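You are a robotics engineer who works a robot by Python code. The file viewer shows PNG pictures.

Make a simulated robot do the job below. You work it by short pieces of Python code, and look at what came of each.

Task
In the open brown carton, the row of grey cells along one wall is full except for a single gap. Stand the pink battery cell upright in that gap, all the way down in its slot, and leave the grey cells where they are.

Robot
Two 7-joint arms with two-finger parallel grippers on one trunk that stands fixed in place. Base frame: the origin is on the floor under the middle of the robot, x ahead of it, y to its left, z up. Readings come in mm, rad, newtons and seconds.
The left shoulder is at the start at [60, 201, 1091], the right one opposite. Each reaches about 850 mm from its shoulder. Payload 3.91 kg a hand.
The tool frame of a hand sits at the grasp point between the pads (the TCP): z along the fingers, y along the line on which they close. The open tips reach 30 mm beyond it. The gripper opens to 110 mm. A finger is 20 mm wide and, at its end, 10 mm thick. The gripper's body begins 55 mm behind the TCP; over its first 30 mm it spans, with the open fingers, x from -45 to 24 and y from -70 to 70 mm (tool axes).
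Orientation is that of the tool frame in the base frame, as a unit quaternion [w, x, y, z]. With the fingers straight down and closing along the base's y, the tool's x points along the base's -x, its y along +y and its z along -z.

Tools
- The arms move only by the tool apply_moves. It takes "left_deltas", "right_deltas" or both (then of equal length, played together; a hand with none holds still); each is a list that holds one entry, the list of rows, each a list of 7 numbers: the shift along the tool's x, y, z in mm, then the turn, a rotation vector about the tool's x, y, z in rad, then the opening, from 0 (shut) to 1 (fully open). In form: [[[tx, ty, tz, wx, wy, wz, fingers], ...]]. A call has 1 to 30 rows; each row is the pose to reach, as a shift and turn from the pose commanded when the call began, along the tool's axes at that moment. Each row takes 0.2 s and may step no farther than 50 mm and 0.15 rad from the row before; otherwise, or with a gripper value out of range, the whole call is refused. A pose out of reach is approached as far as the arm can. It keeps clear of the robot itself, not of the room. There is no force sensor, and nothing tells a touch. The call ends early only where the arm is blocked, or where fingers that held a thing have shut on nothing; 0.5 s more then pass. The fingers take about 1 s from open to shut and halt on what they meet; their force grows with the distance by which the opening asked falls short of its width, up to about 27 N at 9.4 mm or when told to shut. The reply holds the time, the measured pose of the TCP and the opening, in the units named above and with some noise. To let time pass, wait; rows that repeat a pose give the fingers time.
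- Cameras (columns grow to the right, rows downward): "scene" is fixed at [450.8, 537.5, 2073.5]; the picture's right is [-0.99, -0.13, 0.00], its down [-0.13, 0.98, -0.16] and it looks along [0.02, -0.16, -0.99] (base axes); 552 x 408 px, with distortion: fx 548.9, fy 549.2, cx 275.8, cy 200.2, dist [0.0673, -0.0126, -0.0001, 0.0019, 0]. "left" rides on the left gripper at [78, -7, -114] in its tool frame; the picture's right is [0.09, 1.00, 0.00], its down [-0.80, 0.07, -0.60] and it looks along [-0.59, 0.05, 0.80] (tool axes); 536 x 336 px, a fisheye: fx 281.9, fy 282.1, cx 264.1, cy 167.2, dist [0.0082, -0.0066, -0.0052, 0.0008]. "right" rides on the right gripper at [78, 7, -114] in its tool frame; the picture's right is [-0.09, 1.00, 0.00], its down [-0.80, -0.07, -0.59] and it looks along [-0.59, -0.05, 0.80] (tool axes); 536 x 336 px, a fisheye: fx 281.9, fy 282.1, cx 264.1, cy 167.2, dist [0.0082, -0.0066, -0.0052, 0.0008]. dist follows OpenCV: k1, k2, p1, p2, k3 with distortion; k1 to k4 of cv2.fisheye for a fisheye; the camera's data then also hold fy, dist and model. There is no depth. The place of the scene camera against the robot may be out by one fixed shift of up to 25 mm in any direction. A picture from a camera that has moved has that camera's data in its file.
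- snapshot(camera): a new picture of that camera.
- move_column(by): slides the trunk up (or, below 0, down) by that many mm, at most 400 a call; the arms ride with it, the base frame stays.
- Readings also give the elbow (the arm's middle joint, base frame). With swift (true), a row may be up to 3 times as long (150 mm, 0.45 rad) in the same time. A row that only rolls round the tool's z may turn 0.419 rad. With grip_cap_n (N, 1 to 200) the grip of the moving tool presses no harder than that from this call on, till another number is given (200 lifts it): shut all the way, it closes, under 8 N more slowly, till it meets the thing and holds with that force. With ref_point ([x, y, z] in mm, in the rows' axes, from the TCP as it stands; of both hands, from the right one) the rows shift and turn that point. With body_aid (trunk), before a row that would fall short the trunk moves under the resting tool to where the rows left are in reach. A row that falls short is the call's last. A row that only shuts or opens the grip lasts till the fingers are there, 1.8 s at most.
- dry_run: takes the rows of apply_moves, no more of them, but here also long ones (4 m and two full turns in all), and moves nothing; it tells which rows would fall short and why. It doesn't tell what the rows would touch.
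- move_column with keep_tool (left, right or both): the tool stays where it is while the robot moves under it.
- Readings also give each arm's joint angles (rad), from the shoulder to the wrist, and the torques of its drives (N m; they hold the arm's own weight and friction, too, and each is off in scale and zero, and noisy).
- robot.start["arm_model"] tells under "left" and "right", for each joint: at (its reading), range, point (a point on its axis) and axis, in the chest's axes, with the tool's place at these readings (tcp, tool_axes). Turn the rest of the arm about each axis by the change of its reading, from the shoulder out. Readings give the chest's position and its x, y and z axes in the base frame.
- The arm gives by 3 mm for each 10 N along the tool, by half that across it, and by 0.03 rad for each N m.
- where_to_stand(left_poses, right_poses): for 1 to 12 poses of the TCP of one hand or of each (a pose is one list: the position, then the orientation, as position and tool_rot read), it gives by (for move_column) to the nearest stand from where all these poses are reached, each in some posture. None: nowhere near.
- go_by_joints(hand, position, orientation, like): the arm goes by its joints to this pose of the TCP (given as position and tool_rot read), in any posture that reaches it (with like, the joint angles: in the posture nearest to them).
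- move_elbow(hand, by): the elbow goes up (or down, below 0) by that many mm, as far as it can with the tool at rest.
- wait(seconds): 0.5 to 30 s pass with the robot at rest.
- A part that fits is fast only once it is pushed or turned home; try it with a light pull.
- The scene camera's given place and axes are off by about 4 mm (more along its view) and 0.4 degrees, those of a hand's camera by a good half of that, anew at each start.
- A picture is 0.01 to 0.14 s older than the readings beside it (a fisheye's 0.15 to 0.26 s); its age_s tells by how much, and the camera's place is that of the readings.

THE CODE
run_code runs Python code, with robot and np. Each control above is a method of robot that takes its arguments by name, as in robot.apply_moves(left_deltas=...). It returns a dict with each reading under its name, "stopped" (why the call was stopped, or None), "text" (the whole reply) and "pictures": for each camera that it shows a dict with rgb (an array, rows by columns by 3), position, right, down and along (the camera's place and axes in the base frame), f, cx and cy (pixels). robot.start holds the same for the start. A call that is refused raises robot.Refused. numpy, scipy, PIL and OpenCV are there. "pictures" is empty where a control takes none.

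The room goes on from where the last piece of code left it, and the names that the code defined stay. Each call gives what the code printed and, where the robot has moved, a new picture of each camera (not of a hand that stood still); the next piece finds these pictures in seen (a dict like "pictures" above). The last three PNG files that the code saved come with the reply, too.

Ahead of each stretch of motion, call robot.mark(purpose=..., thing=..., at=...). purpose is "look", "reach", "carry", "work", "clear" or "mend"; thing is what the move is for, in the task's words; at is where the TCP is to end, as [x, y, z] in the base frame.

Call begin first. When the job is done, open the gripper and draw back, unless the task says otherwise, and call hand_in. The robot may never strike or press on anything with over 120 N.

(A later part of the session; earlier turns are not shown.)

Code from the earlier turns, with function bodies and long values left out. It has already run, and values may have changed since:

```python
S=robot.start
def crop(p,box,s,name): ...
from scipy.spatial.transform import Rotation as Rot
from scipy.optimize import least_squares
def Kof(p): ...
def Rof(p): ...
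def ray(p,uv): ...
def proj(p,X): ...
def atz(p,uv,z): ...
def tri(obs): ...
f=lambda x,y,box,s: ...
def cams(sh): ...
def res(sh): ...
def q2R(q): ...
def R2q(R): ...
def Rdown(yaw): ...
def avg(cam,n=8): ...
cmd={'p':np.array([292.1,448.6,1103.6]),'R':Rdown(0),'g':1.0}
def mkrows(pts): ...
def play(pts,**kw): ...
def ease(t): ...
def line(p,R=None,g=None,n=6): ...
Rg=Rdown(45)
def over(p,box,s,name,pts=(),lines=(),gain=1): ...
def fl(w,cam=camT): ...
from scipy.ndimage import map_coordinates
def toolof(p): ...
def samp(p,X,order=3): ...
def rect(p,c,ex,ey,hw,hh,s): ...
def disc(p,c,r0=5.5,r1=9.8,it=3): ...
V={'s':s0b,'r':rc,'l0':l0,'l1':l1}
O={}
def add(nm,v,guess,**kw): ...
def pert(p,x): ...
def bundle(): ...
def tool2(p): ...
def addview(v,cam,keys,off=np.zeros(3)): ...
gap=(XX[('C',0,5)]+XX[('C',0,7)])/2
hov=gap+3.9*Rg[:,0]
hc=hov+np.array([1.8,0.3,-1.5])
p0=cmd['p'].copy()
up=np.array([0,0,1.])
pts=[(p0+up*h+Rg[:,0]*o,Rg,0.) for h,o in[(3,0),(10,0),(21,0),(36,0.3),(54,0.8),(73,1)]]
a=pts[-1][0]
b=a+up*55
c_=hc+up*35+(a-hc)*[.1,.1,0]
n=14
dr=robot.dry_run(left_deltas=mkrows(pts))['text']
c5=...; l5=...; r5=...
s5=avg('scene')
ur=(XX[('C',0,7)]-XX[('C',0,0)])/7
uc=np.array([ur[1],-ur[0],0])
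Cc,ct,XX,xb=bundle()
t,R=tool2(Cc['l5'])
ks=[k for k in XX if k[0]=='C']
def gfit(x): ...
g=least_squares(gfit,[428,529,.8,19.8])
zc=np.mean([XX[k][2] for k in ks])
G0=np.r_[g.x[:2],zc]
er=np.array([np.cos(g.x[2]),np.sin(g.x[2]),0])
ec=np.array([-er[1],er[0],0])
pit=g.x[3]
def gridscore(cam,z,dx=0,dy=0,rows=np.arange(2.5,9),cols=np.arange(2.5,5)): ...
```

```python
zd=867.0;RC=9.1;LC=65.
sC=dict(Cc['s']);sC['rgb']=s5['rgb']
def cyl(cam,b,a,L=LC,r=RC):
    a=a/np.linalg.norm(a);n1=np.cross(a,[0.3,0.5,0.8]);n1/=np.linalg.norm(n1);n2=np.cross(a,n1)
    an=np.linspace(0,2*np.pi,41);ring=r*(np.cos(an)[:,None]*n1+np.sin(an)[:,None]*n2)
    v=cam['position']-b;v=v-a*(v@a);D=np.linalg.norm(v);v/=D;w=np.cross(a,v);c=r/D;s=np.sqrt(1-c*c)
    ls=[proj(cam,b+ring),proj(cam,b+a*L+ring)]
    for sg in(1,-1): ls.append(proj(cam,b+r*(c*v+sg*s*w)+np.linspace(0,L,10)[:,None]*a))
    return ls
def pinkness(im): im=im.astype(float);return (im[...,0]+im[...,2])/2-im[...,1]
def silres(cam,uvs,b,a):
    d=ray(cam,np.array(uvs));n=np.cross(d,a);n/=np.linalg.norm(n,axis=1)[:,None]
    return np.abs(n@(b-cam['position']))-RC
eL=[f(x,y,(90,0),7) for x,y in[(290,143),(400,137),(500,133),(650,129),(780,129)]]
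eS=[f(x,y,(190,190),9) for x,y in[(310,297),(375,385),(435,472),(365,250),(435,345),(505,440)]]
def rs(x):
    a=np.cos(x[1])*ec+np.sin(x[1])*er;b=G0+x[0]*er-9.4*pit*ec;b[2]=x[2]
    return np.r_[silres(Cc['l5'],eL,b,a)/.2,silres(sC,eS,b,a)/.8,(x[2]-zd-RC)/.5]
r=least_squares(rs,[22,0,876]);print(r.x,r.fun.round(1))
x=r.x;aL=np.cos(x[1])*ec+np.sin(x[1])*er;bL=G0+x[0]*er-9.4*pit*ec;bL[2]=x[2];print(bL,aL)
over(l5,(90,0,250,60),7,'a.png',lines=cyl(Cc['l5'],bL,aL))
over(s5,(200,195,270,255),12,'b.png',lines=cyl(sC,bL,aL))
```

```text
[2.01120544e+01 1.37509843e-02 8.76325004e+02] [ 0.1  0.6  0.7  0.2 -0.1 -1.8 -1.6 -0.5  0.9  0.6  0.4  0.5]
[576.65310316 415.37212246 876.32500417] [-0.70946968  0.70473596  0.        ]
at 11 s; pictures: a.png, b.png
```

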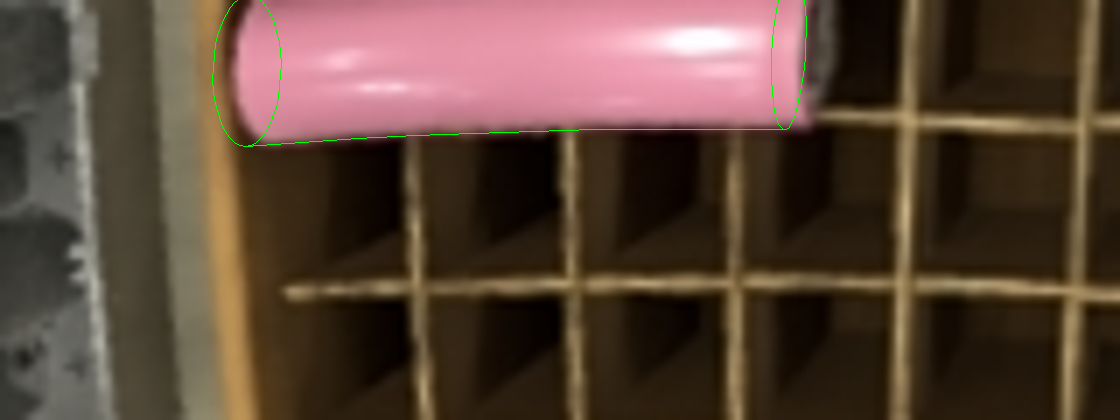

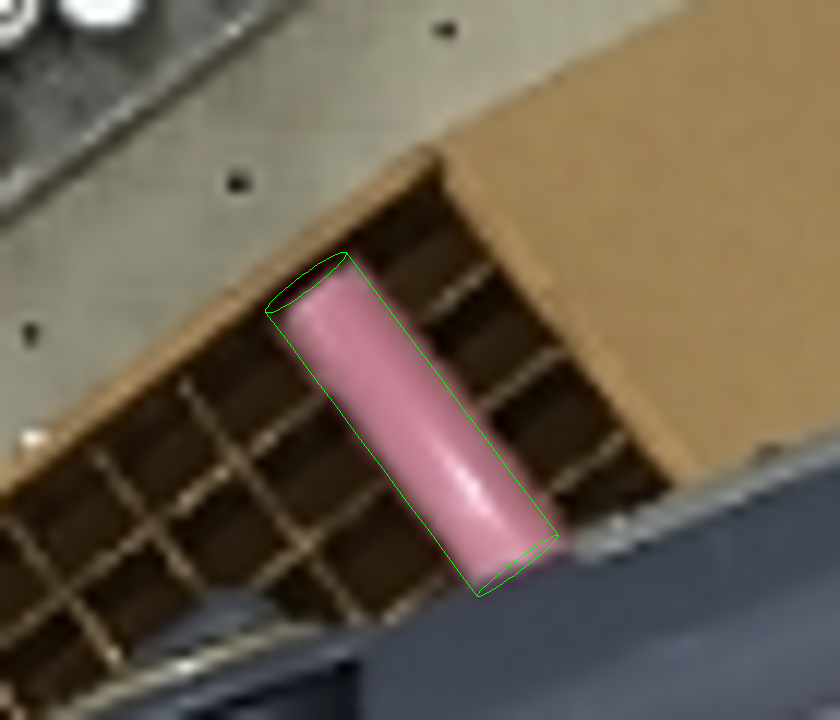

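```python
bL=bL+3.2*aL;topL=bL+LC*aL
th=np.radians(42)
def Rp(a,th):
    z=-a*np.sin(th)-up*np.cos(th);x=a*np.cos(th)-up*np.sin(th);return np.c_[x,np.cross(z,x),z]
Rpick=Rp(aL,th);Rins=Rp(ec,th-np.pi/2)
Pt=np.array([10,0,30.])
Pw=topL-13*aL;Pw[2]=868.3
tp=Pw-Rpick@Pt;print(tp)
gap=G0+6*pit*er;print(gap)
botT=Rpick.T@(bL-tp);axT=Rpick.T@aL;print(botT,axT,Rins@axT)
ti=gap+up*10-Rins@botT;print(ti)
pre=tp+up*24
print(robot.dry_run(left_deltas=mkrows([(pre,Rpick,.25),(tp,Rpick,.25),(tp+up*30,Rpick,.25),((tp+ti)/2+up*50,Rp(aL,0),.25),(ti,Rins,.25),(ti-up*50,Rins,.25),(ti+up*60,Rins,.25)]))['text'])
AM=S['arm_model']['left']
def fk(q,rd):
    R=np.eye(3);p=np.zeros(3);pts=[]
    for i in range(7):
        ax=np.array(AM['axis'][i]);pt=np.array(AM['point'][i]);Ri=Rot.from_rotvec(ax*(q[i]-AM['at'][i])).as_matrix()
        pts.append(R@pt+p);p=p+R@(pt-Ri@pt);R=R@Ri
    Rc=np.array(rd['chest axes']).T;pc=np.array(rd['chest position'])
    return pc+Rc@(R@AM['tcp']+p),Rc@R@np.array(AM['tool_axes']).T,pc+np.array(pts)@Rc.T
q=np.array(r5['left_joint angles']);print(fk(q,r5)[0])
for p,R in[(pre,Rpick),(tp,Rpick),((tp+ti)/2+up*50,Rp(aL,0)),(ti,Rins),(ti-up*50,Rins)]:
    q0=q.copy()
    def e(q):
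        a,b,_=fk(q,r5);return np.r_[a-p,200*Rot.from_matrix(b@R.T).as_rotvec(),(q-q0)*1]
    q=least_squares(e,q0).x;print(q.round(2),fk(q,r5)[2][[3,5]].round(0).tolist())
```

```text
[528.52092806 463.18315097 897.28565083]
[511.28906371 616.11937623 872.0520989 ]
[-3.40133068e+01 -2.42821551e-14  5.88310512e+01] [ 7.43144825e-01 -2.19186123e-17 -6.69130606e-01] [-1.16258430e-16  6.20392113e-17  1.00000000e+00]
[526.36172025 601.55353491 946.69456884]
every row is in reach
[532.39027032 539.59264565 987.46271338]
[ 1.23  0.91  0.89  1.31 -0.26  0.86 -1.42] [[151.0, 509.0, 1200.0], [431.0, 560.0, 1074.0]]
[ 1.23  0.95  0.87  1.31 -0.27  0.83 -1.44] [[154.0, 513.0, 1186.0], [431.0, 560.0, 1050.0]]
[ 0.77  0.82  0.52  0.95 -0.71  1.34 -1.08] [[237.0, 444.0, 1249.0], [527.0, 532.0, 1177.0]]
[ 0.46  1.31  0.07  0.24 -1.17  1.76 -1.22] [[354.0, 368.0, 1124.0], [636.0, 496.0, 1084.0]]
[ 0.48  1.42  0.07  0.17 -1.16  1.72 -1.2 ] [[358.0, 365.0, 1086.0], [636.0, 496.0, 1034.0]]
at 11 s; pictures: scene
```

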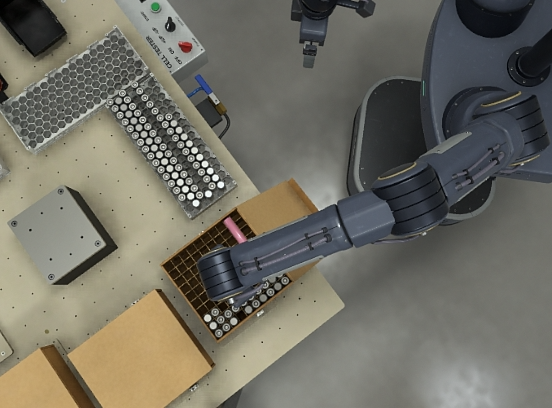

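```python
robot.mark(purpose='mend',thing='pink battery cell',at=[float(v) for v in tp])
r6=play(line(pre,Rpick,30/110,n=19),grip_cap_n=200)
l6=avg('left');V['l6']=l6
c6=pert(l6,xb[12:18]);t,R=tool2(c6);print(t,Rot.from_matrix(R@Rpick.T).as_rotvec(degrees=True))
def gridlines(cam,z=zd):
    o=[]
    for i in np.arange(.5,9):
        o.append(proj(cam,[G0+i*pit*er-j*pit*ec+up*(z-zc) for j in np.arange(-.5,9.6,.5)]))
        o.append(proj(cam,[G0+j*pit*er-i*pit*ec+up*(z-zc) for j in np.arange(-.5,9.6,.5)]))
    return o
over(l6,(180,30,360,180),6,'a.png',lines=cyl(c6,bL,aL)+fl(30,ct),gain=1.3)
over(l6,(90,0,450,180),3,'b.png',lines=gridlines(c6),gain=1.3)
```

```text
stopped None cmd [528.5 463.2 921.3] meas [529.4, 462.2, 921.8] [0.331, 0.355, 0.864, -0.136] w 30.9 tq [-3.66, -20.78, 4.57, -2.68, 0.86, 0.12, 0.05]
[528.59231074 461.83772419 922.73628307] [0.00290128 0.0863467  0.04241803]
at 15 s; pictures: scene, left, a.png, b.png
```

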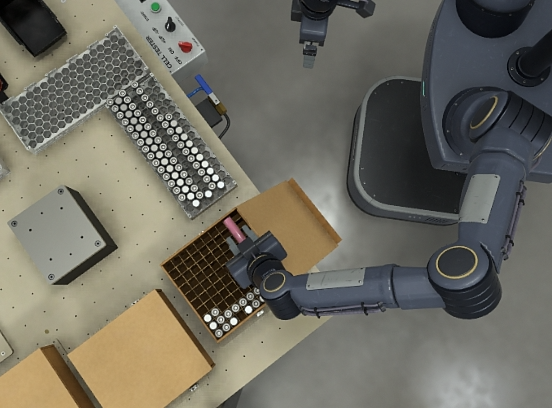

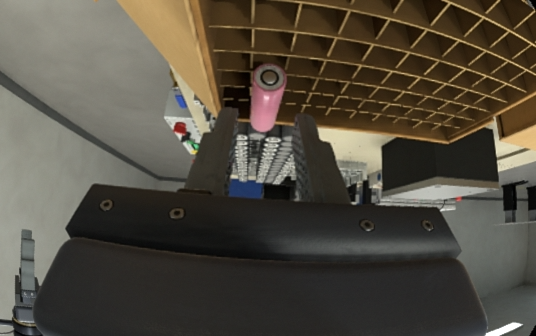

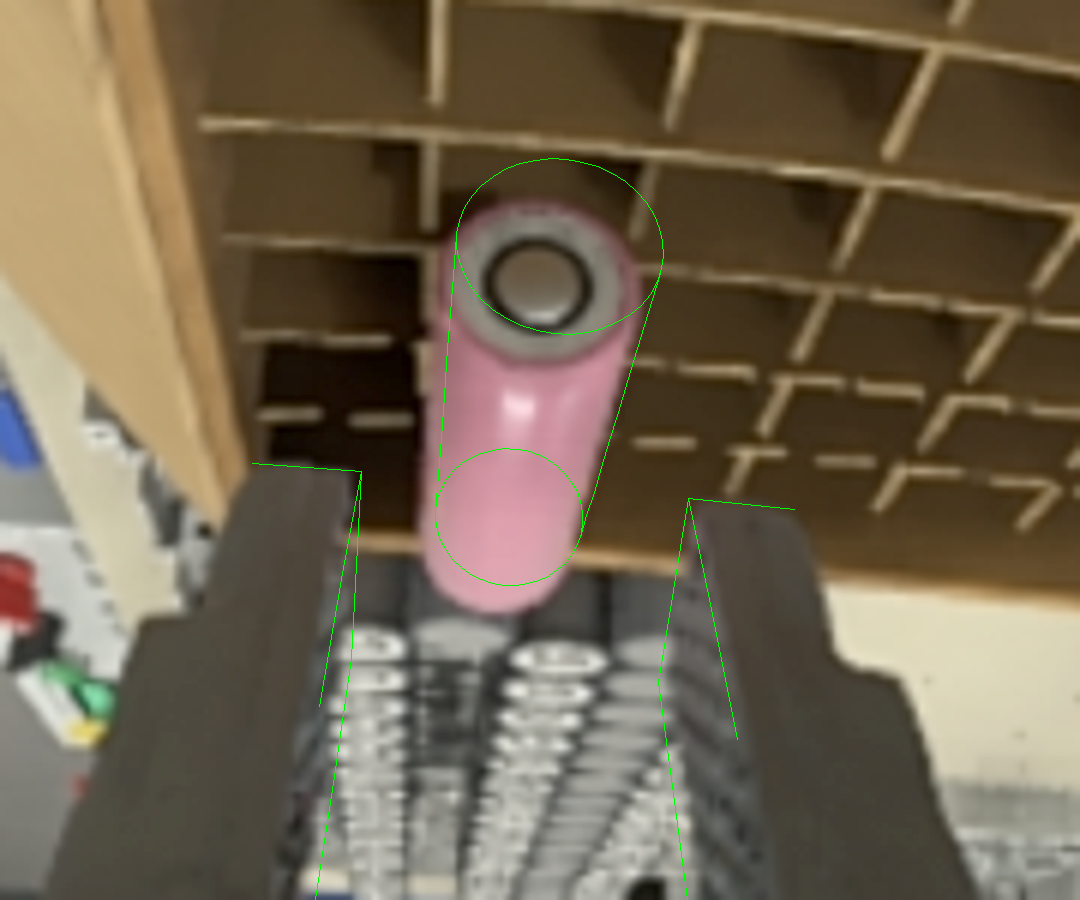

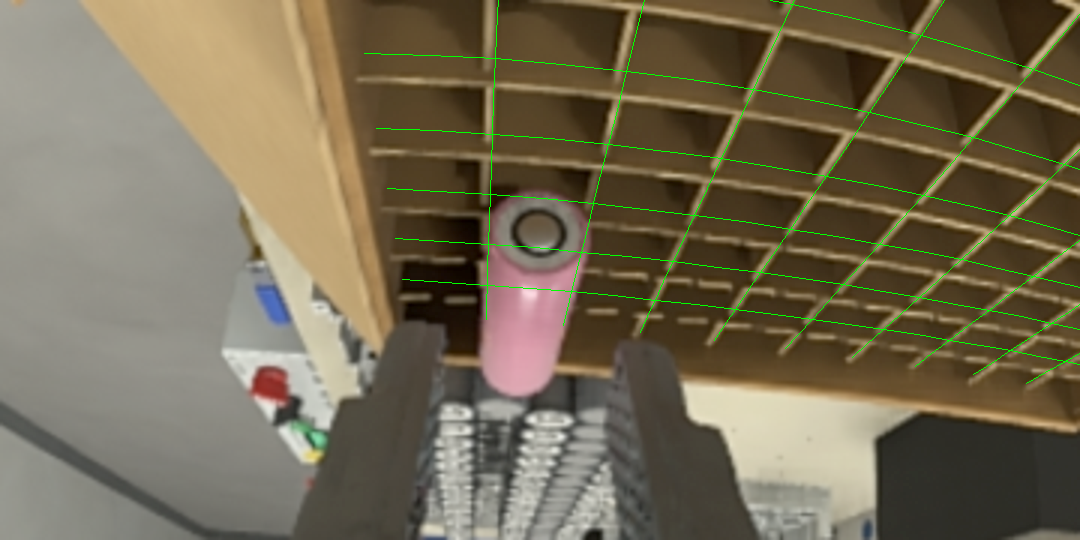

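```python
def GP(i,j,z=None): return G0+i*pit*er-j*pit*ec+up*((zd if z is None else z)-zc)
man=[((.5,5.5),(433,135)),((1.5,5.5),(660,153)),((2.5,5.5),(879,180)),((.5,6.5),(427,250)),((2.5,6.5),(835,288)),((3.5,6.5),(1017,312)),((2.5,4.5),(941,49)),((1.5,4.5),(699,17)),((2.5,8.5),(752,452)),((3.5,8.5),(906,468))]
r=least_squares(lambda x:np.r_[(proj(pert(c6,x),[GP(*a) for a,b in man])-[f(*b,(180,30),6) for a,b in man]).ravel()/.5,x[:3]/4,x[3:]/.01],np.zeros(6));print(r.x,r.fun.round(1))
def ridgefit(c0,x0,segs,mask=None,w=3.,prior=(4,.01),extra=None):
    x=x0.copy();g=c0['rgb'].astype(float)[...,1]
    for it in range(3):
        cam=pert(c0,x);Xs=[];U=[];N=[]
        for X,dv in segs:
            u=proj(cam,X)
            if not(5<u[0]<530 and 4<u[1]<185) or (mask and mask(u)):continue
            tg=proj(cam,X+dv)-u;tg/=np.linalg.norm(tg);nn=np.array([-tg[1],tg[0]]);s=np.arange(-w,w+.01,.1)
            pr=np.mean([map_coordinates(g,[u[1]+s*nn[1]+k*tg[1],u[0]+s*nn[0]+k*tg[0]],order=1) for k in(-1.5,-.5,.5,1.5)],0)
            base=max(pr[0],pr[-1])
            if pr.max()-base<25:continue
            ww=np.clip(pr-(base+.3*(pr.max()-base)),0,None);Xs.append(X);U.append(u+nn*(ww@s/ww.sum()));N.append(nn)
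        Xs,U,N=map(np.array,(Xs,U,N))
        r=least_squares(lambda x:np.r_[((proj(pert(c0,x),Xs)-U)*N).sum(1)/.3,x[:3]/prior[0],x[3:]/prior[1]],x,loss='soft_l1',x_scale=[1,1,1,.005,.005,.005]);x=r.x
    print('ridge',len(Xs),x.round(4),np.median(abs(r.fun))*.3)
    return pert(c0,x)
segs=[(GP(i,j+o),ec) for i in np.arange(.5,9) for j in range(3,10) for o in(-.2,.2)]+[(GP(i+o,j),er) for j in np.arange(2.5,9) for i in range(10) for o in(-.2,.2)]
g6=ridgefit(c6,r.x,segs,mask=lambda u:246<u[0]<290 and u[1]>58)
t6,R6=tool2(g6);print(t6,t6-t,Rot.from_matrix(R6@Rpick.T).as_rotvec(degrees=True))
over(l6,(220,50,320,150),10,'a.png',lines=cyl(g6,bL,aL)+fl(30.9,ct),gain=1.3)
over(l6,(180,0,536,180),3,'b.png',lines=gridlines(g6),gain=1.3)
```

```text
[-0.67346314 -1.8093454  -3.90551069  0.00588809  0.01014067  0.00474817] [ 0.2 -0.2  0.1  0.4  0.4  0.3  0.5 -0.  -1.9  0.1  0.1  0.6  0.6  0.1
 -0.9 -0.7 -0.1 -0.5  1.2 -0.2 -0.2 -0.5 -1.   0.6  1.   0.5]
ridge 195 [ 4.7270e-01 -7.1830e-01 -3.3151e+00  1.2600e-02  5.3000e-03  3.1000e-03] 0.2541903464228673
[526.42447337 465.15560384 920.9945972 ] [-2.16783737  3.31787966 -1.74168587] [0.66246032 0.48858925 0.25617313]
at 15 s; pictures: a.png, b.png
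```

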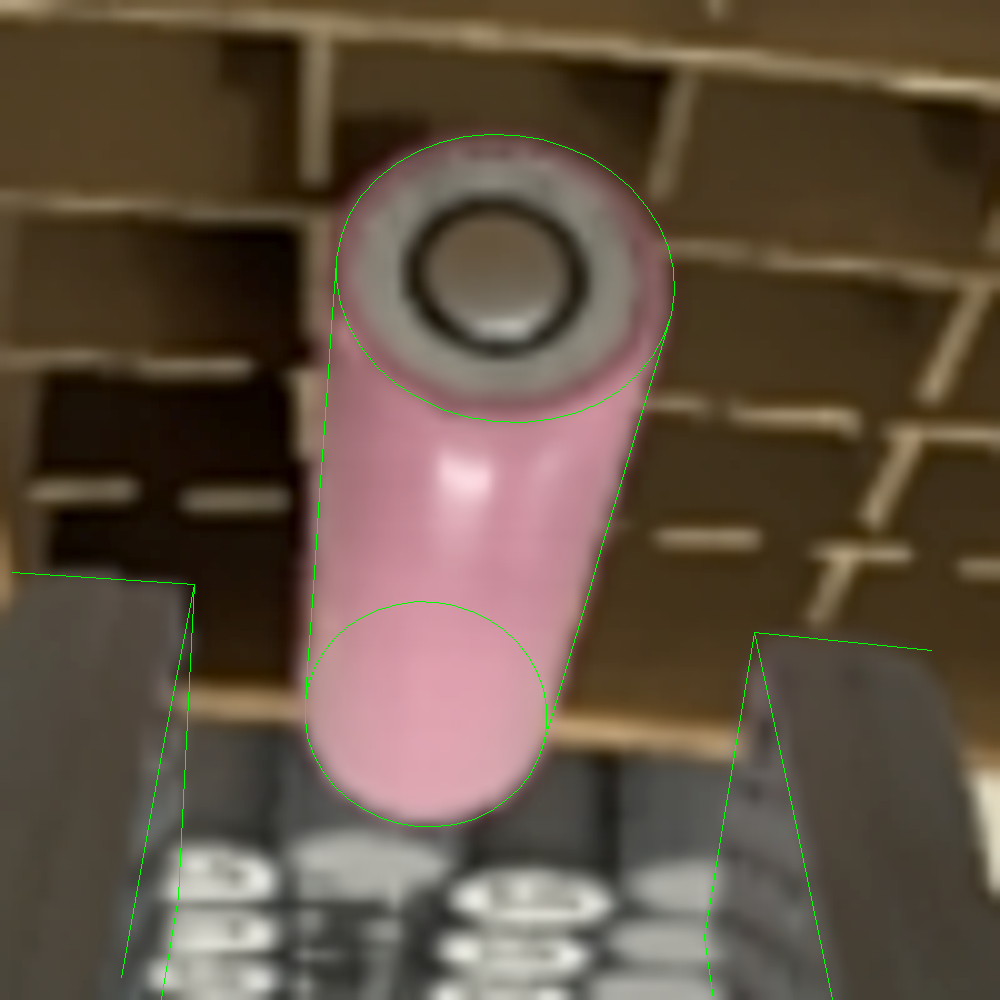

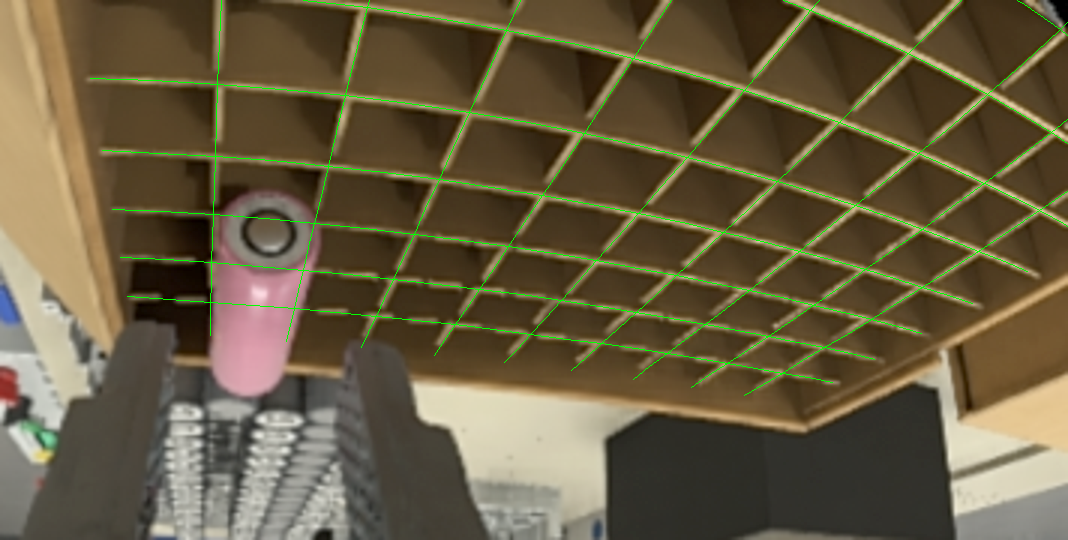

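```python
bL=bL-0.4*er;topL=bL+LC*aL
Pnow=t6+R6@Pt;Pw=topL-13.5*aL;Pw[2]=zd+1.5;print(Pnow,Pw-Pnow)
r7=play(line(cmd['p']+Pw-Pnow,g=27/110,n=5))
l7=avg('left')
c7=pert(l7,xb[12:18]);t,R=tool2(c7);print(t,Rot.from_matrix(R@Rpick.T).as_rotvec(degrees=True))
g7i=dict(g6);g7i['rgb']=l7['rgb'];g7i['position']=g6['position']+Pw-Pnow
g7=ridgefit(g7i,np.zeros(6),segs,mask=lambda u:(200<u[0]<335 and u[1]>100),prior=(1.5,.004),w=2.5)
t7,R7=tool2(g7);print(t7,t7+R7@Pt,R7.T@(topL-t7))
over(l7,(210,80,330,180),9,'a.png',lines=cyl(g7,bL,aL)+fl(r7['left_gripper_width'],ct),gain=1.3)
over(l7,(180,0,536,180),3,'b.png',lines=gridlines(g7),gain=1.3)
```

```text
[535.18498659 456.62179899 891.83250566] [  2.38215985  -2.9882565  -23.33250566]
stopped None cmd [530.9 460.2 898. ] meas [533.2, 459.8, 898.8] [0.331, 0.355, 0.863, -0.138] w 28.0 tq [-3.23, -22.07, 4.84, -2.35, 0.89, 0.06, 0.04]
[532.0957705  457.89423712 900.63447879] [-0.15565556  0.17241978  0.0120473 ]
ridge 148 [ 1.4315e+00 -6.3280e-01  8.6080e-01  7.0000e-04  8.9000e-03  1.0000e-04] 0.19885791111792037
[530.99288784 463.68104323 896.62260211] [539.83873874 455.29008369 867.44482426] [14.68631657 -2.55620485 14.10945077]
at 17 s; pictures: scene, left, a.png, b.png
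```

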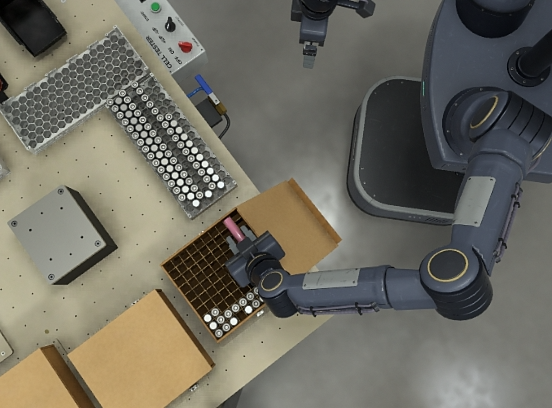

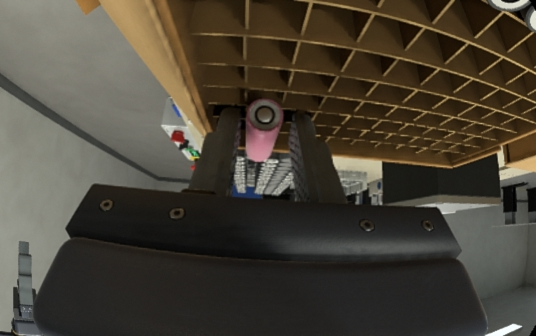

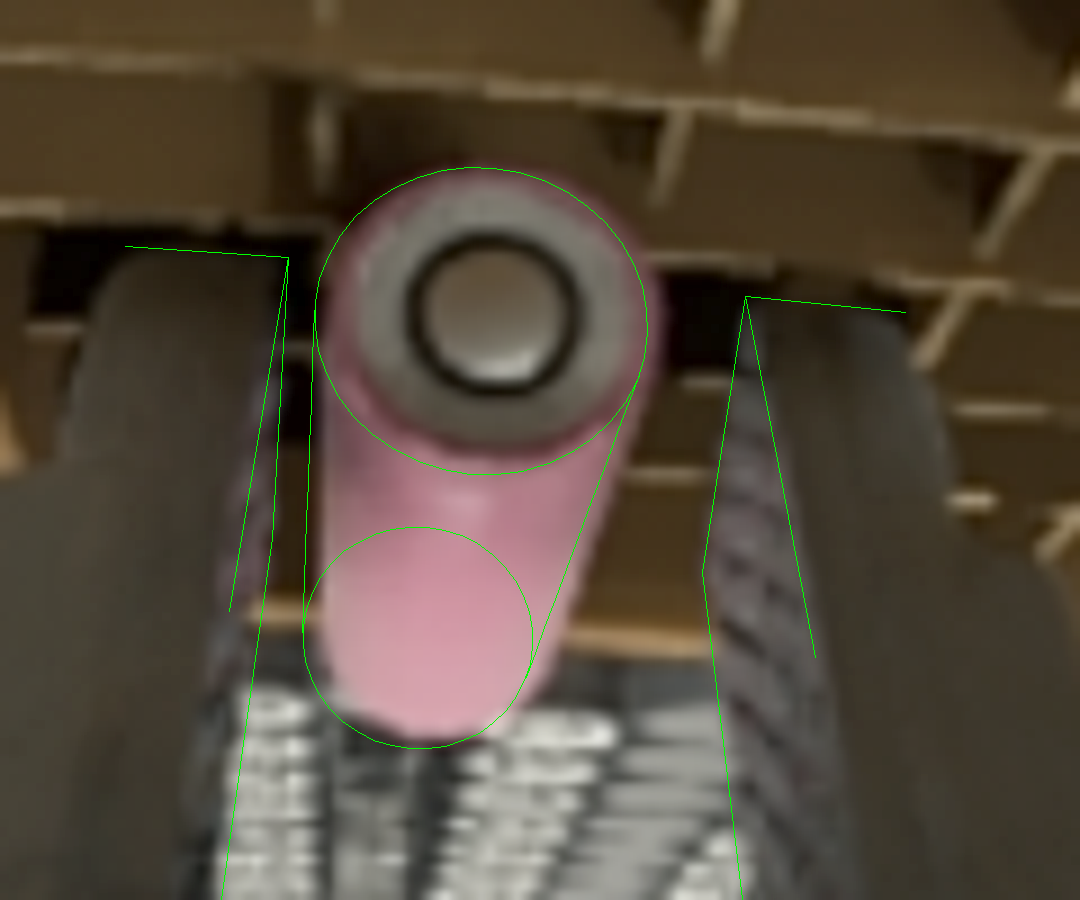

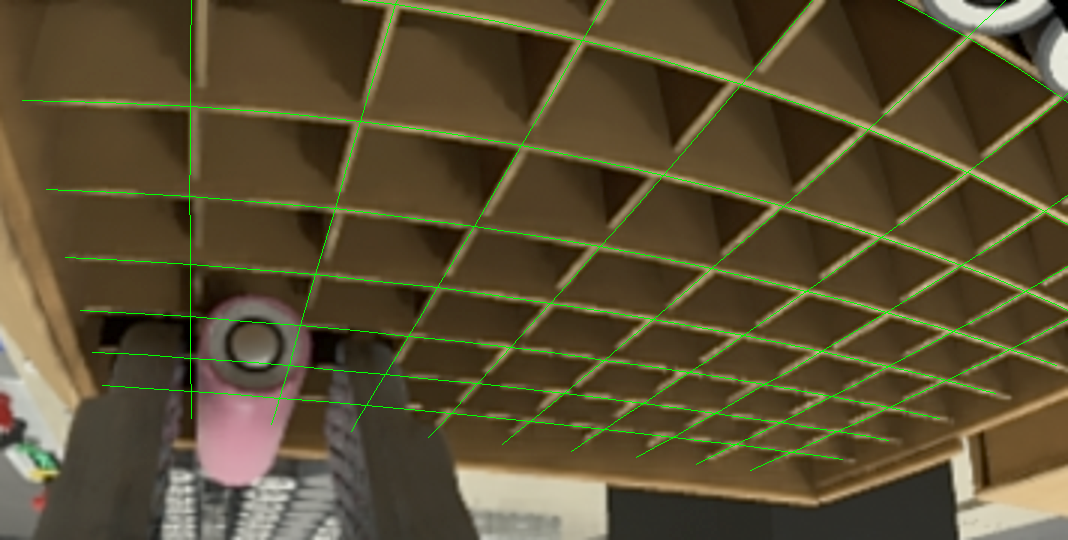

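```python
m7=lambda u:(200<u[0]<335 and u[1]>100)
g7=ridgefit(g7,np.zeros(6),segs,mask=m7,prior=(3,.01),w=5)
g7=ridgefit(g7,np.zeros(6),segs,mask=m7,prior=(3,.01),w=4)
t7,R7=tool2(g7);print(t7,t7+R7@Pt,R7.T@(topL-t7),Rot.from_matrix(R7@Rpick.T).as_rotvec(degrees=True))
r8=play([(cmd['p'],cmd['R'],0.0)])
l8=avg('left')
g8i=dict(g7);g8i['rgb']=l8['rgb'];g8=ridgefit(g8i,np.zeros(6),segs,mask=m7,prior=(3,.01),w=4)
t8,R8=tool2(g8);print(t8,t8+R8@Pt,R8.T@(topL-t8),R8.T@aL)
over(l8,(210,80,330,180),9,'a.png',lines=cyl(g8,bL,aL)+fl(r8['left_gripper_width'],ct),gain=1.3)
```

```text
ridge 149 [ 0.0775  0.8337 -0.9345  0.0036 -0.0042 -0.0022] 0.28344640531593807
ridge 147 [ 0.15   -0.1532  0.1353 -0.0007 -0.0005  0.0002] 0.23973646899135015
[530.18351224 463.85826832 897.10145024] [538.87809472 455.41434495 867.89349938] [14.43204766 -2.06277473 14.98136965] [0.76406039 0.69144548 0.50372279]
stopped None cmd [530.9 460.2 898. ] meas [533.2, 459.6, 898.6] [0.33, 0.355, 0.864, -0.139] w 16.8 tq [-3.65, -21.49, 4.59, -2.47, 0.82, 0.09, 0.02]
ridge 145 [-7.368e-01 -1.838e-01  2.865e-01  0.000e+00  1.000e-04 -1.300e-03] 0.2873992531691318
[529.88515387 463.13987171 896.89833441] [538.55891747 454.67382595 867.69059752] [14.51872664 -1.31479475 14.6401539 ] [ 0.7549937   0.00917363 -0.65566787]
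at 18 s; pictures: scene, left, a.png
```

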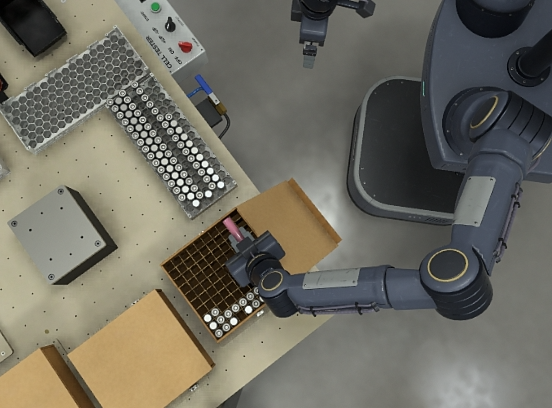

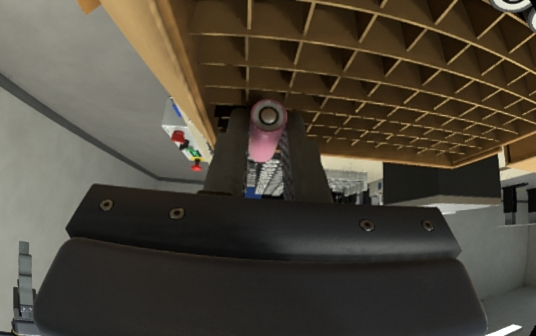

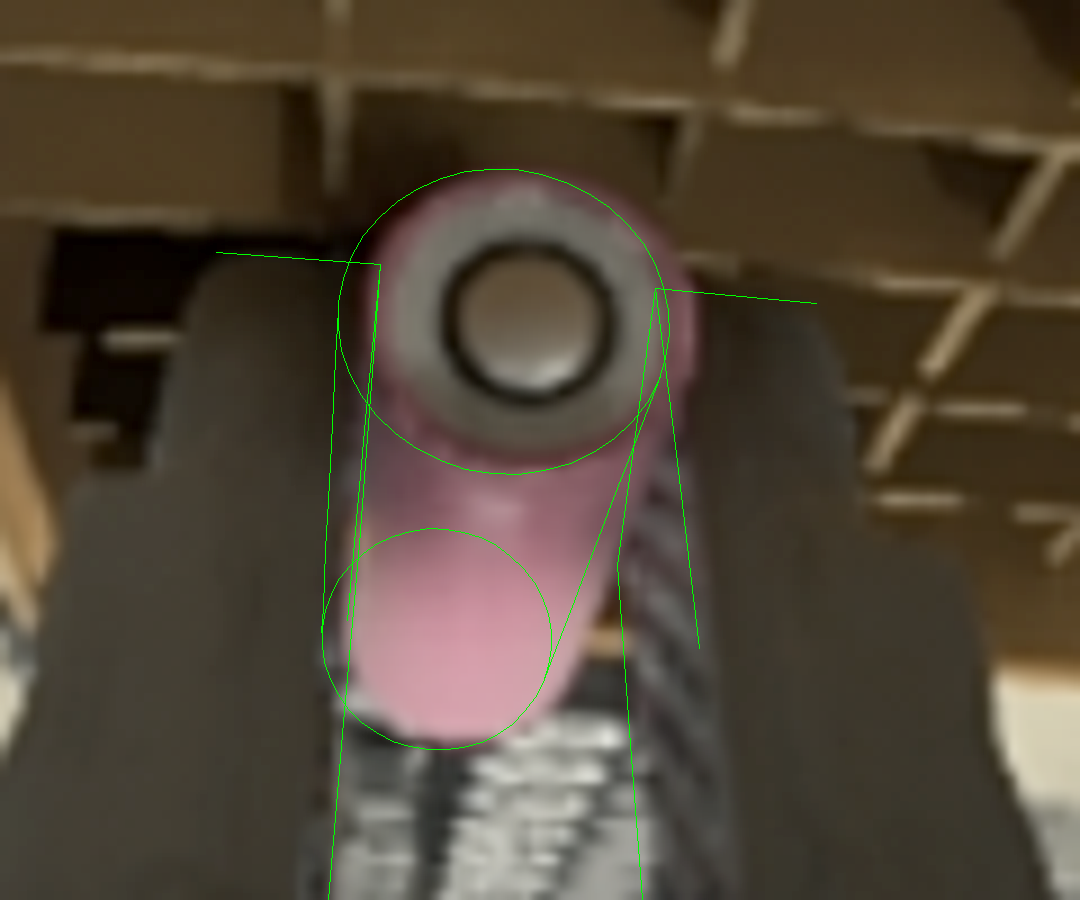

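```python
robot.mark(purpose='carry',thing='pink battery cell',at=[517.,596.,900.])
p0=cmd['p'].copy();dv=ec*14+er*16
pts=[]
for i in range(1,8):
    s=ease(i/7);pts.append((p0+up*30*s+dv*s*s,Rp(aL,th-np.radians(10)*s*s),0.))
r9=play(pts)
l9=avg('left')
a=np.hstack([l8['rgb'][85:175,235:300],l9['rgb'][85:175,235:300]]);crop(a,(0,0,130,90),8,'a.png')
```

```text
stopped None cmd [532.  481.4 928. ] meas [533.0, 480.8, 928.2] [0.255, 0.365, 0.889, -0.106] w 16.8 tq [-4.17, -21.64, 3.82, -3.36, 0.7, 0.12, 0.07]
at 19 s; pictures: scene, left, a.png
```

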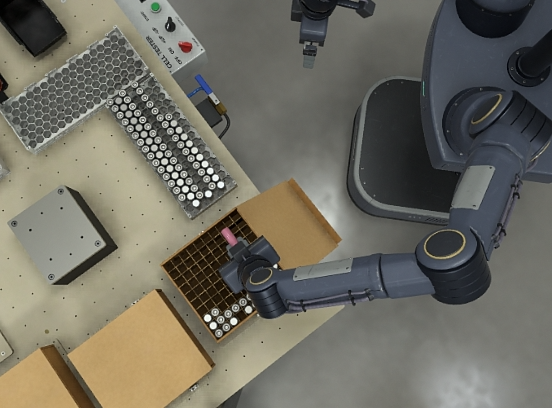

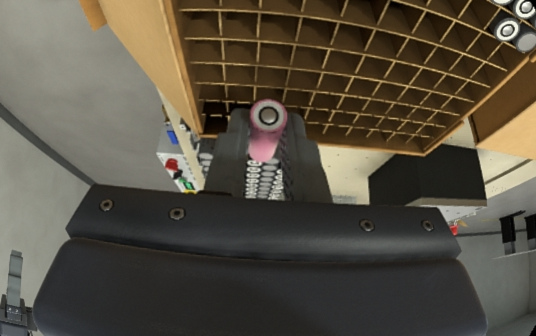

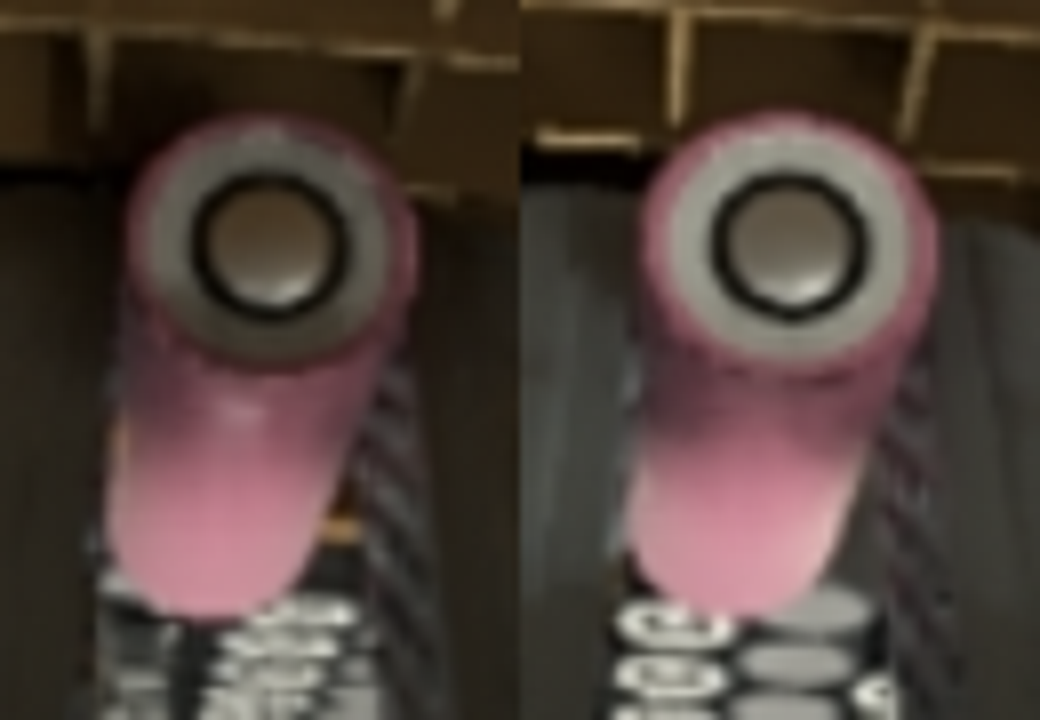

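```python
def cellpose(x):
    a=np.array([np.cos(x[3])*np.cos(x[4]),np.sin(x[4]),-np.sin(x[3])*np.cos(x[4])]);return np.array(x[:3]),a
def outline(x,r=RC):
    tpn,a=cellpose(x);v=ct['position']-tpn;v-=a*(v@a);v/=np.linalg.norm(v);w=np.cross(a,v)
    o=[]
    for an in np.radians(np.arange(95,266,10)): o.append((tpn-.5*a+r*(np.cos(an)*v+np.sin(an)*w),-np.sin(an)*v+np.cos(an)*w,tpn))
    for an in np.radians(np.arange(-70,71,10)): o.append((tpn-(LC-.3)*a+r*(np.cos(an)*v+np.sin(an)*w),-np.sin(an)*v+np.cos(an)*w,tpn-LC*a))
    return o
def ringc(img,u0):
    g=img.astype(float).mean(2);c=np.array(u0,float);an=np.linspace(0,2*np.pi,36,endpoint=False);rr=np.arange(6,11.5,.05)
    for k in range(4):
        pr=map_coordinates(g,[c[1]+np.sin(an)[:,None]*rr,c[0]+np.cos(an)[:,None]*rr],order=3);e=rr[pr.argmin(1)]
        c=c+2*np.array([(np.cos(an)*e).mean(),(np.sin(an)*e).mean()])
    return c,e.mean()
def fitcell(img,x0,sd=(1,1,1,.03,.03)):
    pk_=pinkness(img);x=np.array(x0,float)
    for it in range(3):
        U=[];N=[]
        for X,tg,c in outline(x):
            u=proj(ct,X);d=proj(ct,X+tg*.1)-u;n=np.array([-d[1],d[0]]);n/=np.linalg.norm(n)
            if n@(u-proj(ct,c))<0:n=-n
            s=np.arange(-2.5,2.51,.05);pr=map_coordinates(pk_,[u[1]+s*n[1],u[0]+s*n[0]],order=3);gq=np.clip(-np.gradient(pr),0,None)**2
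            U.append(u+n*(gq@s/max(gq.sum(),1e-9)));N.append(n)
        U=np.array(U);N=np.array(N)
        r=least_squares(lambda y:np.r_[((proj(ct,[o[0] for o in outline(y,y[5])])-U)*N).sum(1)/.4,(y[:5]-x0)/sd],np.r_[x,RC],loss='soft_l1');x=r.x[:5]
    print('cell',x[:3].round(2),np.degrees(x[3:]).round(2),'r',r.x[5].round(2),'res',np.median(abs(r.fun))*.4,'ring',ringc(img,proj(ct,x[:3])),proj(ct,x[:3]))
    return x
x0=np.array([14.5,0,14.6,np.radians(41.3),0])
x8=fitcell(l8['rgb'],x0);x9=fitcell(l9['rgb'],x0)
tpn,aT=cellpose(x9);bT=tpn-LC*aT;print(bT,'lying z',(t8+R8@tpn)[2],(t8+R8@bT)[2])
over(l9,(220,85,320,175),10,'a.png',lines=cyl(ct,bT,aT))
a2=Rot.from_euler('z',-30,degrees=True).apply(ec)
Rins=Rp(a2,x9[3]-np.pi/2);print(Rins@aT)
hovT=gap+up*14-Rins@bT;print(hovT)
p0=cmd['p'].copy();th0=th-np.radians(10);y0=np.arctan2(aL[1],aL[0]);y1=np.arctan2(a2[1],a2[0]);n=22;pts=[]
for i in range(1,n+1):
    s=ease(i/n);y=y0+(y1-y0)*s;R=Rp(np.array([np.cos(y),np.sin(y),0]),th0+(x9[3]-np.pi/2-th0)*s)
    p=p0+(hovT-p0)*s+up*32*4*s*(1-s);pts.append((p,R,0.))
print(np.array([p+R@bT for p,R,g in pts]).round(0))
print(robot.dry_run(left_deltas=mkrows(pts+[(hovT-up*55,Rins,0.),(hovT+up*80,Rins,0.)]))['text'])
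```

```text
cell [14.71  0.12 14.65] [41.76 -0.07] r 9.35 res 0.09802218699702873 ring (array([268.27457688, 115.50833754]), np.float64(8.630555555555546)) [268.44754994 114.64371118]
cell [14.7   0.1  14.67] [41.81  0.08] r 9.37 res 0.05792669389939627 ring (array([268.24443321, 115.40644892]), np.float64(8.488888888888878)) [268.39271231 114.65359415]
[-3.37527986e+01  2.11835711e-03  5.80008335e+01] lying z 876.1874586457238 875.2376873215347
[1.39238117e-03 3.98723896e-04 9.99998951e-01]
[516.99398118 596.1895756  949.87689874]
[[574. 440. 897.]
 [572. 443. 898.]
 [571. 446. 900.]
 [568. 451. 902.]
 [565. 457. 904.]
 [561. 464. 906.]
 [557. 473. 907.]
 [552. 483. 909.]
 [547. 493. 909.]
 [542. 505. 909.]
 [537. 517. 909.]
 [533. 530. 908.]
 [528. 543. 906.]
 [524. 555. 903.]
 [521. 567. 901.]
 [518. 579. 898.]
 [516. 589. 895.]
 [514. 598. 892.]
 [513. 606. 890.]
 [512. 611. 888.]
 [511. 615. 887.]
 [511. 616. 886.]]
every row is in reach
at 19 s; pictures: scene, a.png
```

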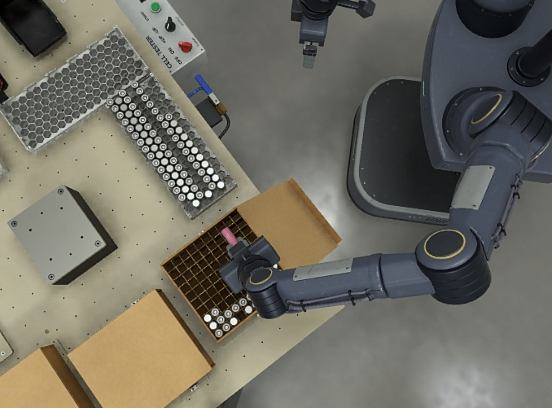

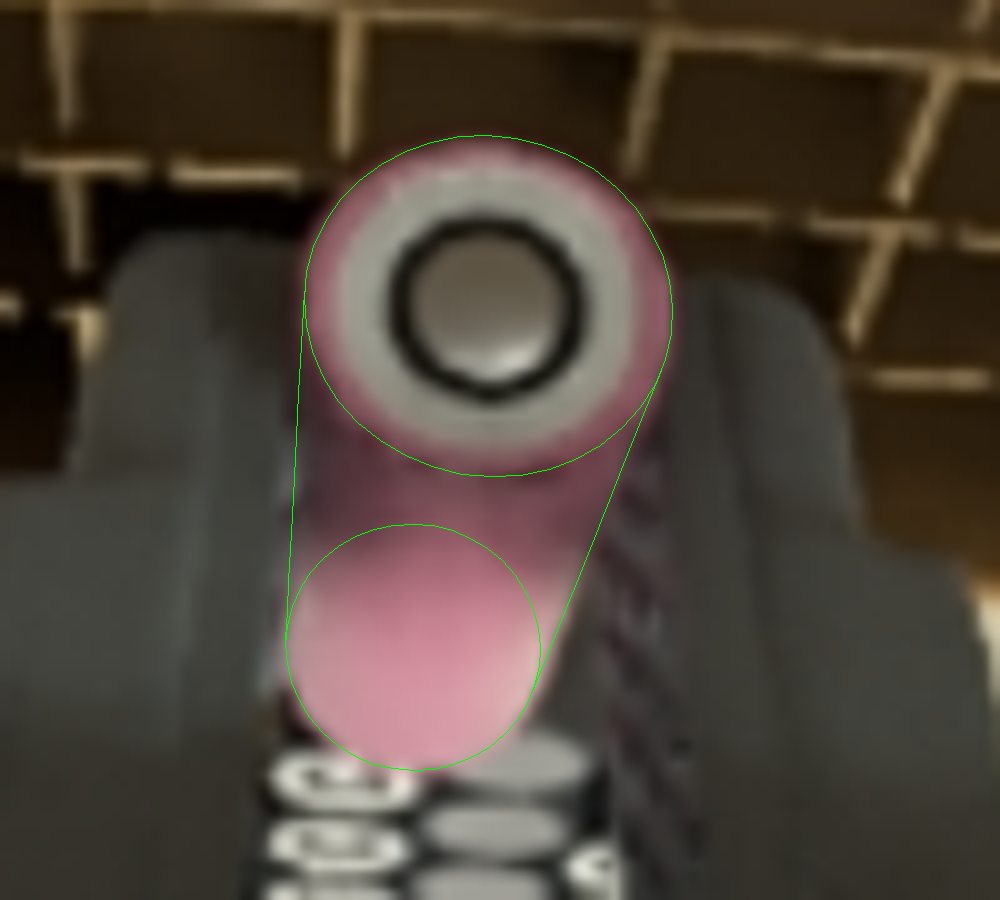

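```python
robot.mark(purpose='carry',thing='pink battery cell',at=[float(hovT[0]),float(hovT[1]),902.])
r10=play(pts);print(r10['left_joint angles'])
l10=avg('left')
c10=pert(l10,xb[12:18]);t,R=tool2(c10);print(t,Rot.from_matrix(R@Rins.T).as_rotvec(degrees=True))
x10=fitcell(l10['rgb'],x0)
cells=[(0,i) for i in[0,1,2,3,4,5,7,8,9]]+[(1,i) for i in range(10)]+[(2,0),(2,8),(2,9)]
over(l10,(150,60,400,210),4,'a.png',pts=[proj(c10,GP(i,j,zc)) for j,i in cells],gain=1.2)
```

```text
stopped None cmd [517.  596.2 949.9] meas [518.7, 595.6, 949.0] [-0.327, 0.55, 0.728, 0.244] w 16.8 tq [-5.53, -23.49, 1.03, -4.19, -0.86, 0.45, -0.01]
[0.414, 0.904, -0.047, 1.093, -1.25, 1.21, -1.143]
[517.23749665 594.18337896 949.48783171] [-0.12911741  0.18599986 -0.01939989]
cell [14.63  0.08 14.65] [41.39  0.07] r 9.35 res 0.05098608982293667 ring (array([268.23944882, 115.08283136]), np.float64(8.415277777777767)) [268.35014467 114.79262353]
at 24 s; pictures: scene, left, a.png
```

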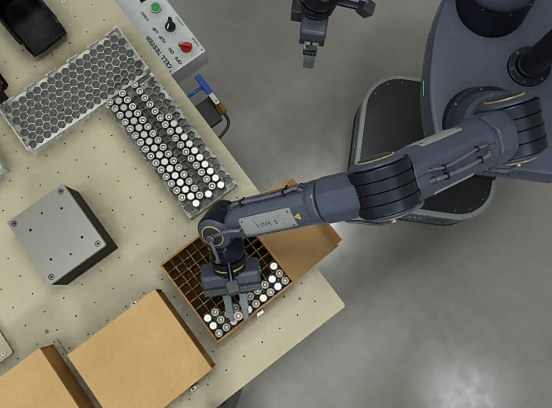

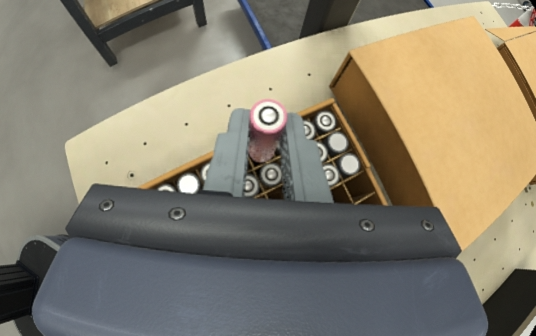

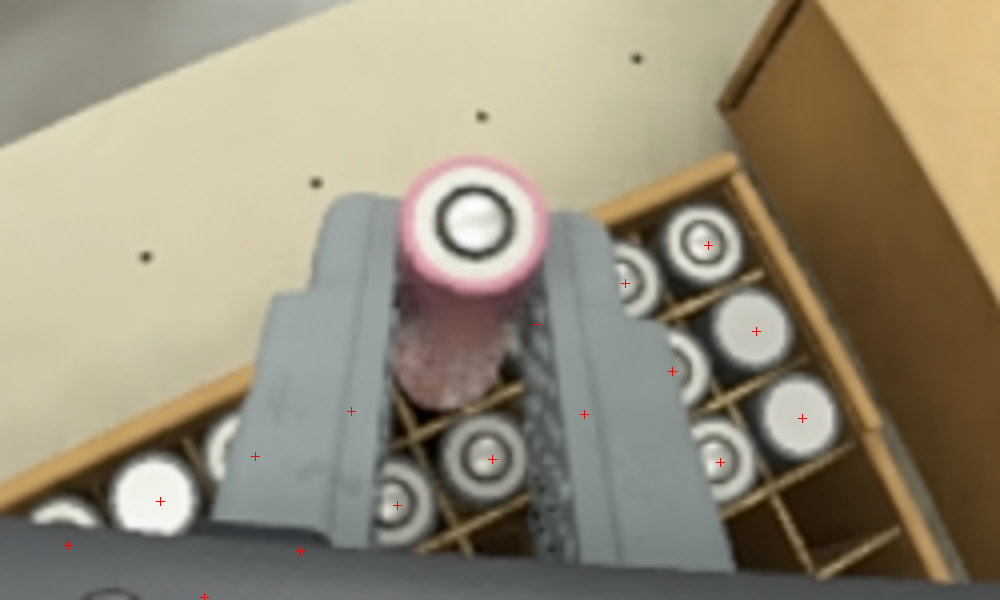

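```python
def cellfit(c0,lst,off=np.zeros(3),prior=(3,.004)):
    X=[];U=[]
    for j,i in lst:
        g=GP(i,j,zc);c,rad,e=disc(c0,g+off,r0=6,r1=9.3);print((j,i),(c-g).round(2),round(rad,2),round(e,2))
        X.append(g);U.append(proj(c0,c))
    r=least_squares(lambda x:np.r_[(proj(pert(c0,x),X)-U).ravel()/.2,x[:3]/prior[0],x[3:]/prior[1]],np.zeros(6),loss='soft_l1',x_scale=[1,1,1,.005,.005,.005])
    print(r.x.round(4),(r.fun*.2).round(2));return pert(c0,r.x)
g10=cellfit(c10,[(0,3),(0,9),(1,9),(2,9),(1,6),(1,5),(2,8)],off=np.array([-1,0,0]))
def report(g,x):
    t,R=tool2(g);tpn,aT=cellpose(x);b=t+R@(tpn-LC*aT);a=R@aT;tt=t+R@tpn
    print('tool',t.round(2),Rot.from_matrix(R@Rins.T).as_rotvec(degrees=True).round(2))
    print('foot er,ec,z',np.round([(b-gap)@er,(b-gap)@ec,b[2]],2),'top',np.round([(tt-gap)@er,(tt-gap)@ec,tt[2]],2));return b,a
b,a=report(g10,x9);report(g10,x10)
slot=lambda g:[proj(g,[GP(5.5,-.5),GP(5.5,1.5)]),proj(g,[GP(6.5,-.5),GP(6.5,1.5)]),proj(g,[GP(5,.5),GP(7,.5)]),proj(g,[GP(5,1.5),GP(7,1.5)])]
over(l10,(235,125,305,205),12,'a.png',lines=cyl(g10,b,a)+slot(g10),gain=1.3)
over(l10,(235,125,305,205),12,'b.png',gain=1.3)
```

```text
(0, 3) [-1.28 -0.21  0.  ] 7.37 0.11
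(0, 9) [-0.82  0.09  0.  ] 7.68 0.08
(1, 9) [-0.82  0.21  0.  ] 7.38 0.13
(2, 9) [-0.61  0.09  0.  ] 7.34 0.14
(1, 6) [-1.14 -0.08  0.  ] 7.58 0.13
(1, 5) [-0.95 -0.15  0.  ] 7.48 0.12
(2, 8) [-0.73 -0.1   0.  ] 7.66 0.12
[ 9.8900e-01  3.4650e-01  1.0774e+00  3.0000e-04 -1.0000e-04 -2.0000e-04] [ 0.01  0.02  0.02 -0.1   0.04  0.13 -0.11  0.01  0.21  0.08 -0.13 -0.04
 -0.01 -0.1   0.07  0.02  0.07  0.02 -0.   -0.01]
tool [518.25 594.45 948.44] [-0.11  0.19 -0.01]
foot er,ec,z [-6.1000e-01 -2.0400e+00  8.8459e+02] top [-2.9000e-01 -2.1600e+00  9.4959e+02]
tool [518.25 594.45 948.44] [-0.11  0.19 -0.01]
foot er,ec,z [-8.8000e-01 -2.5100e+00  8.8456e+02] top [-3.3000e-01 -2.2000e+00  9.4955e+02]
at 24 s; pictures: a.png, b.png
```

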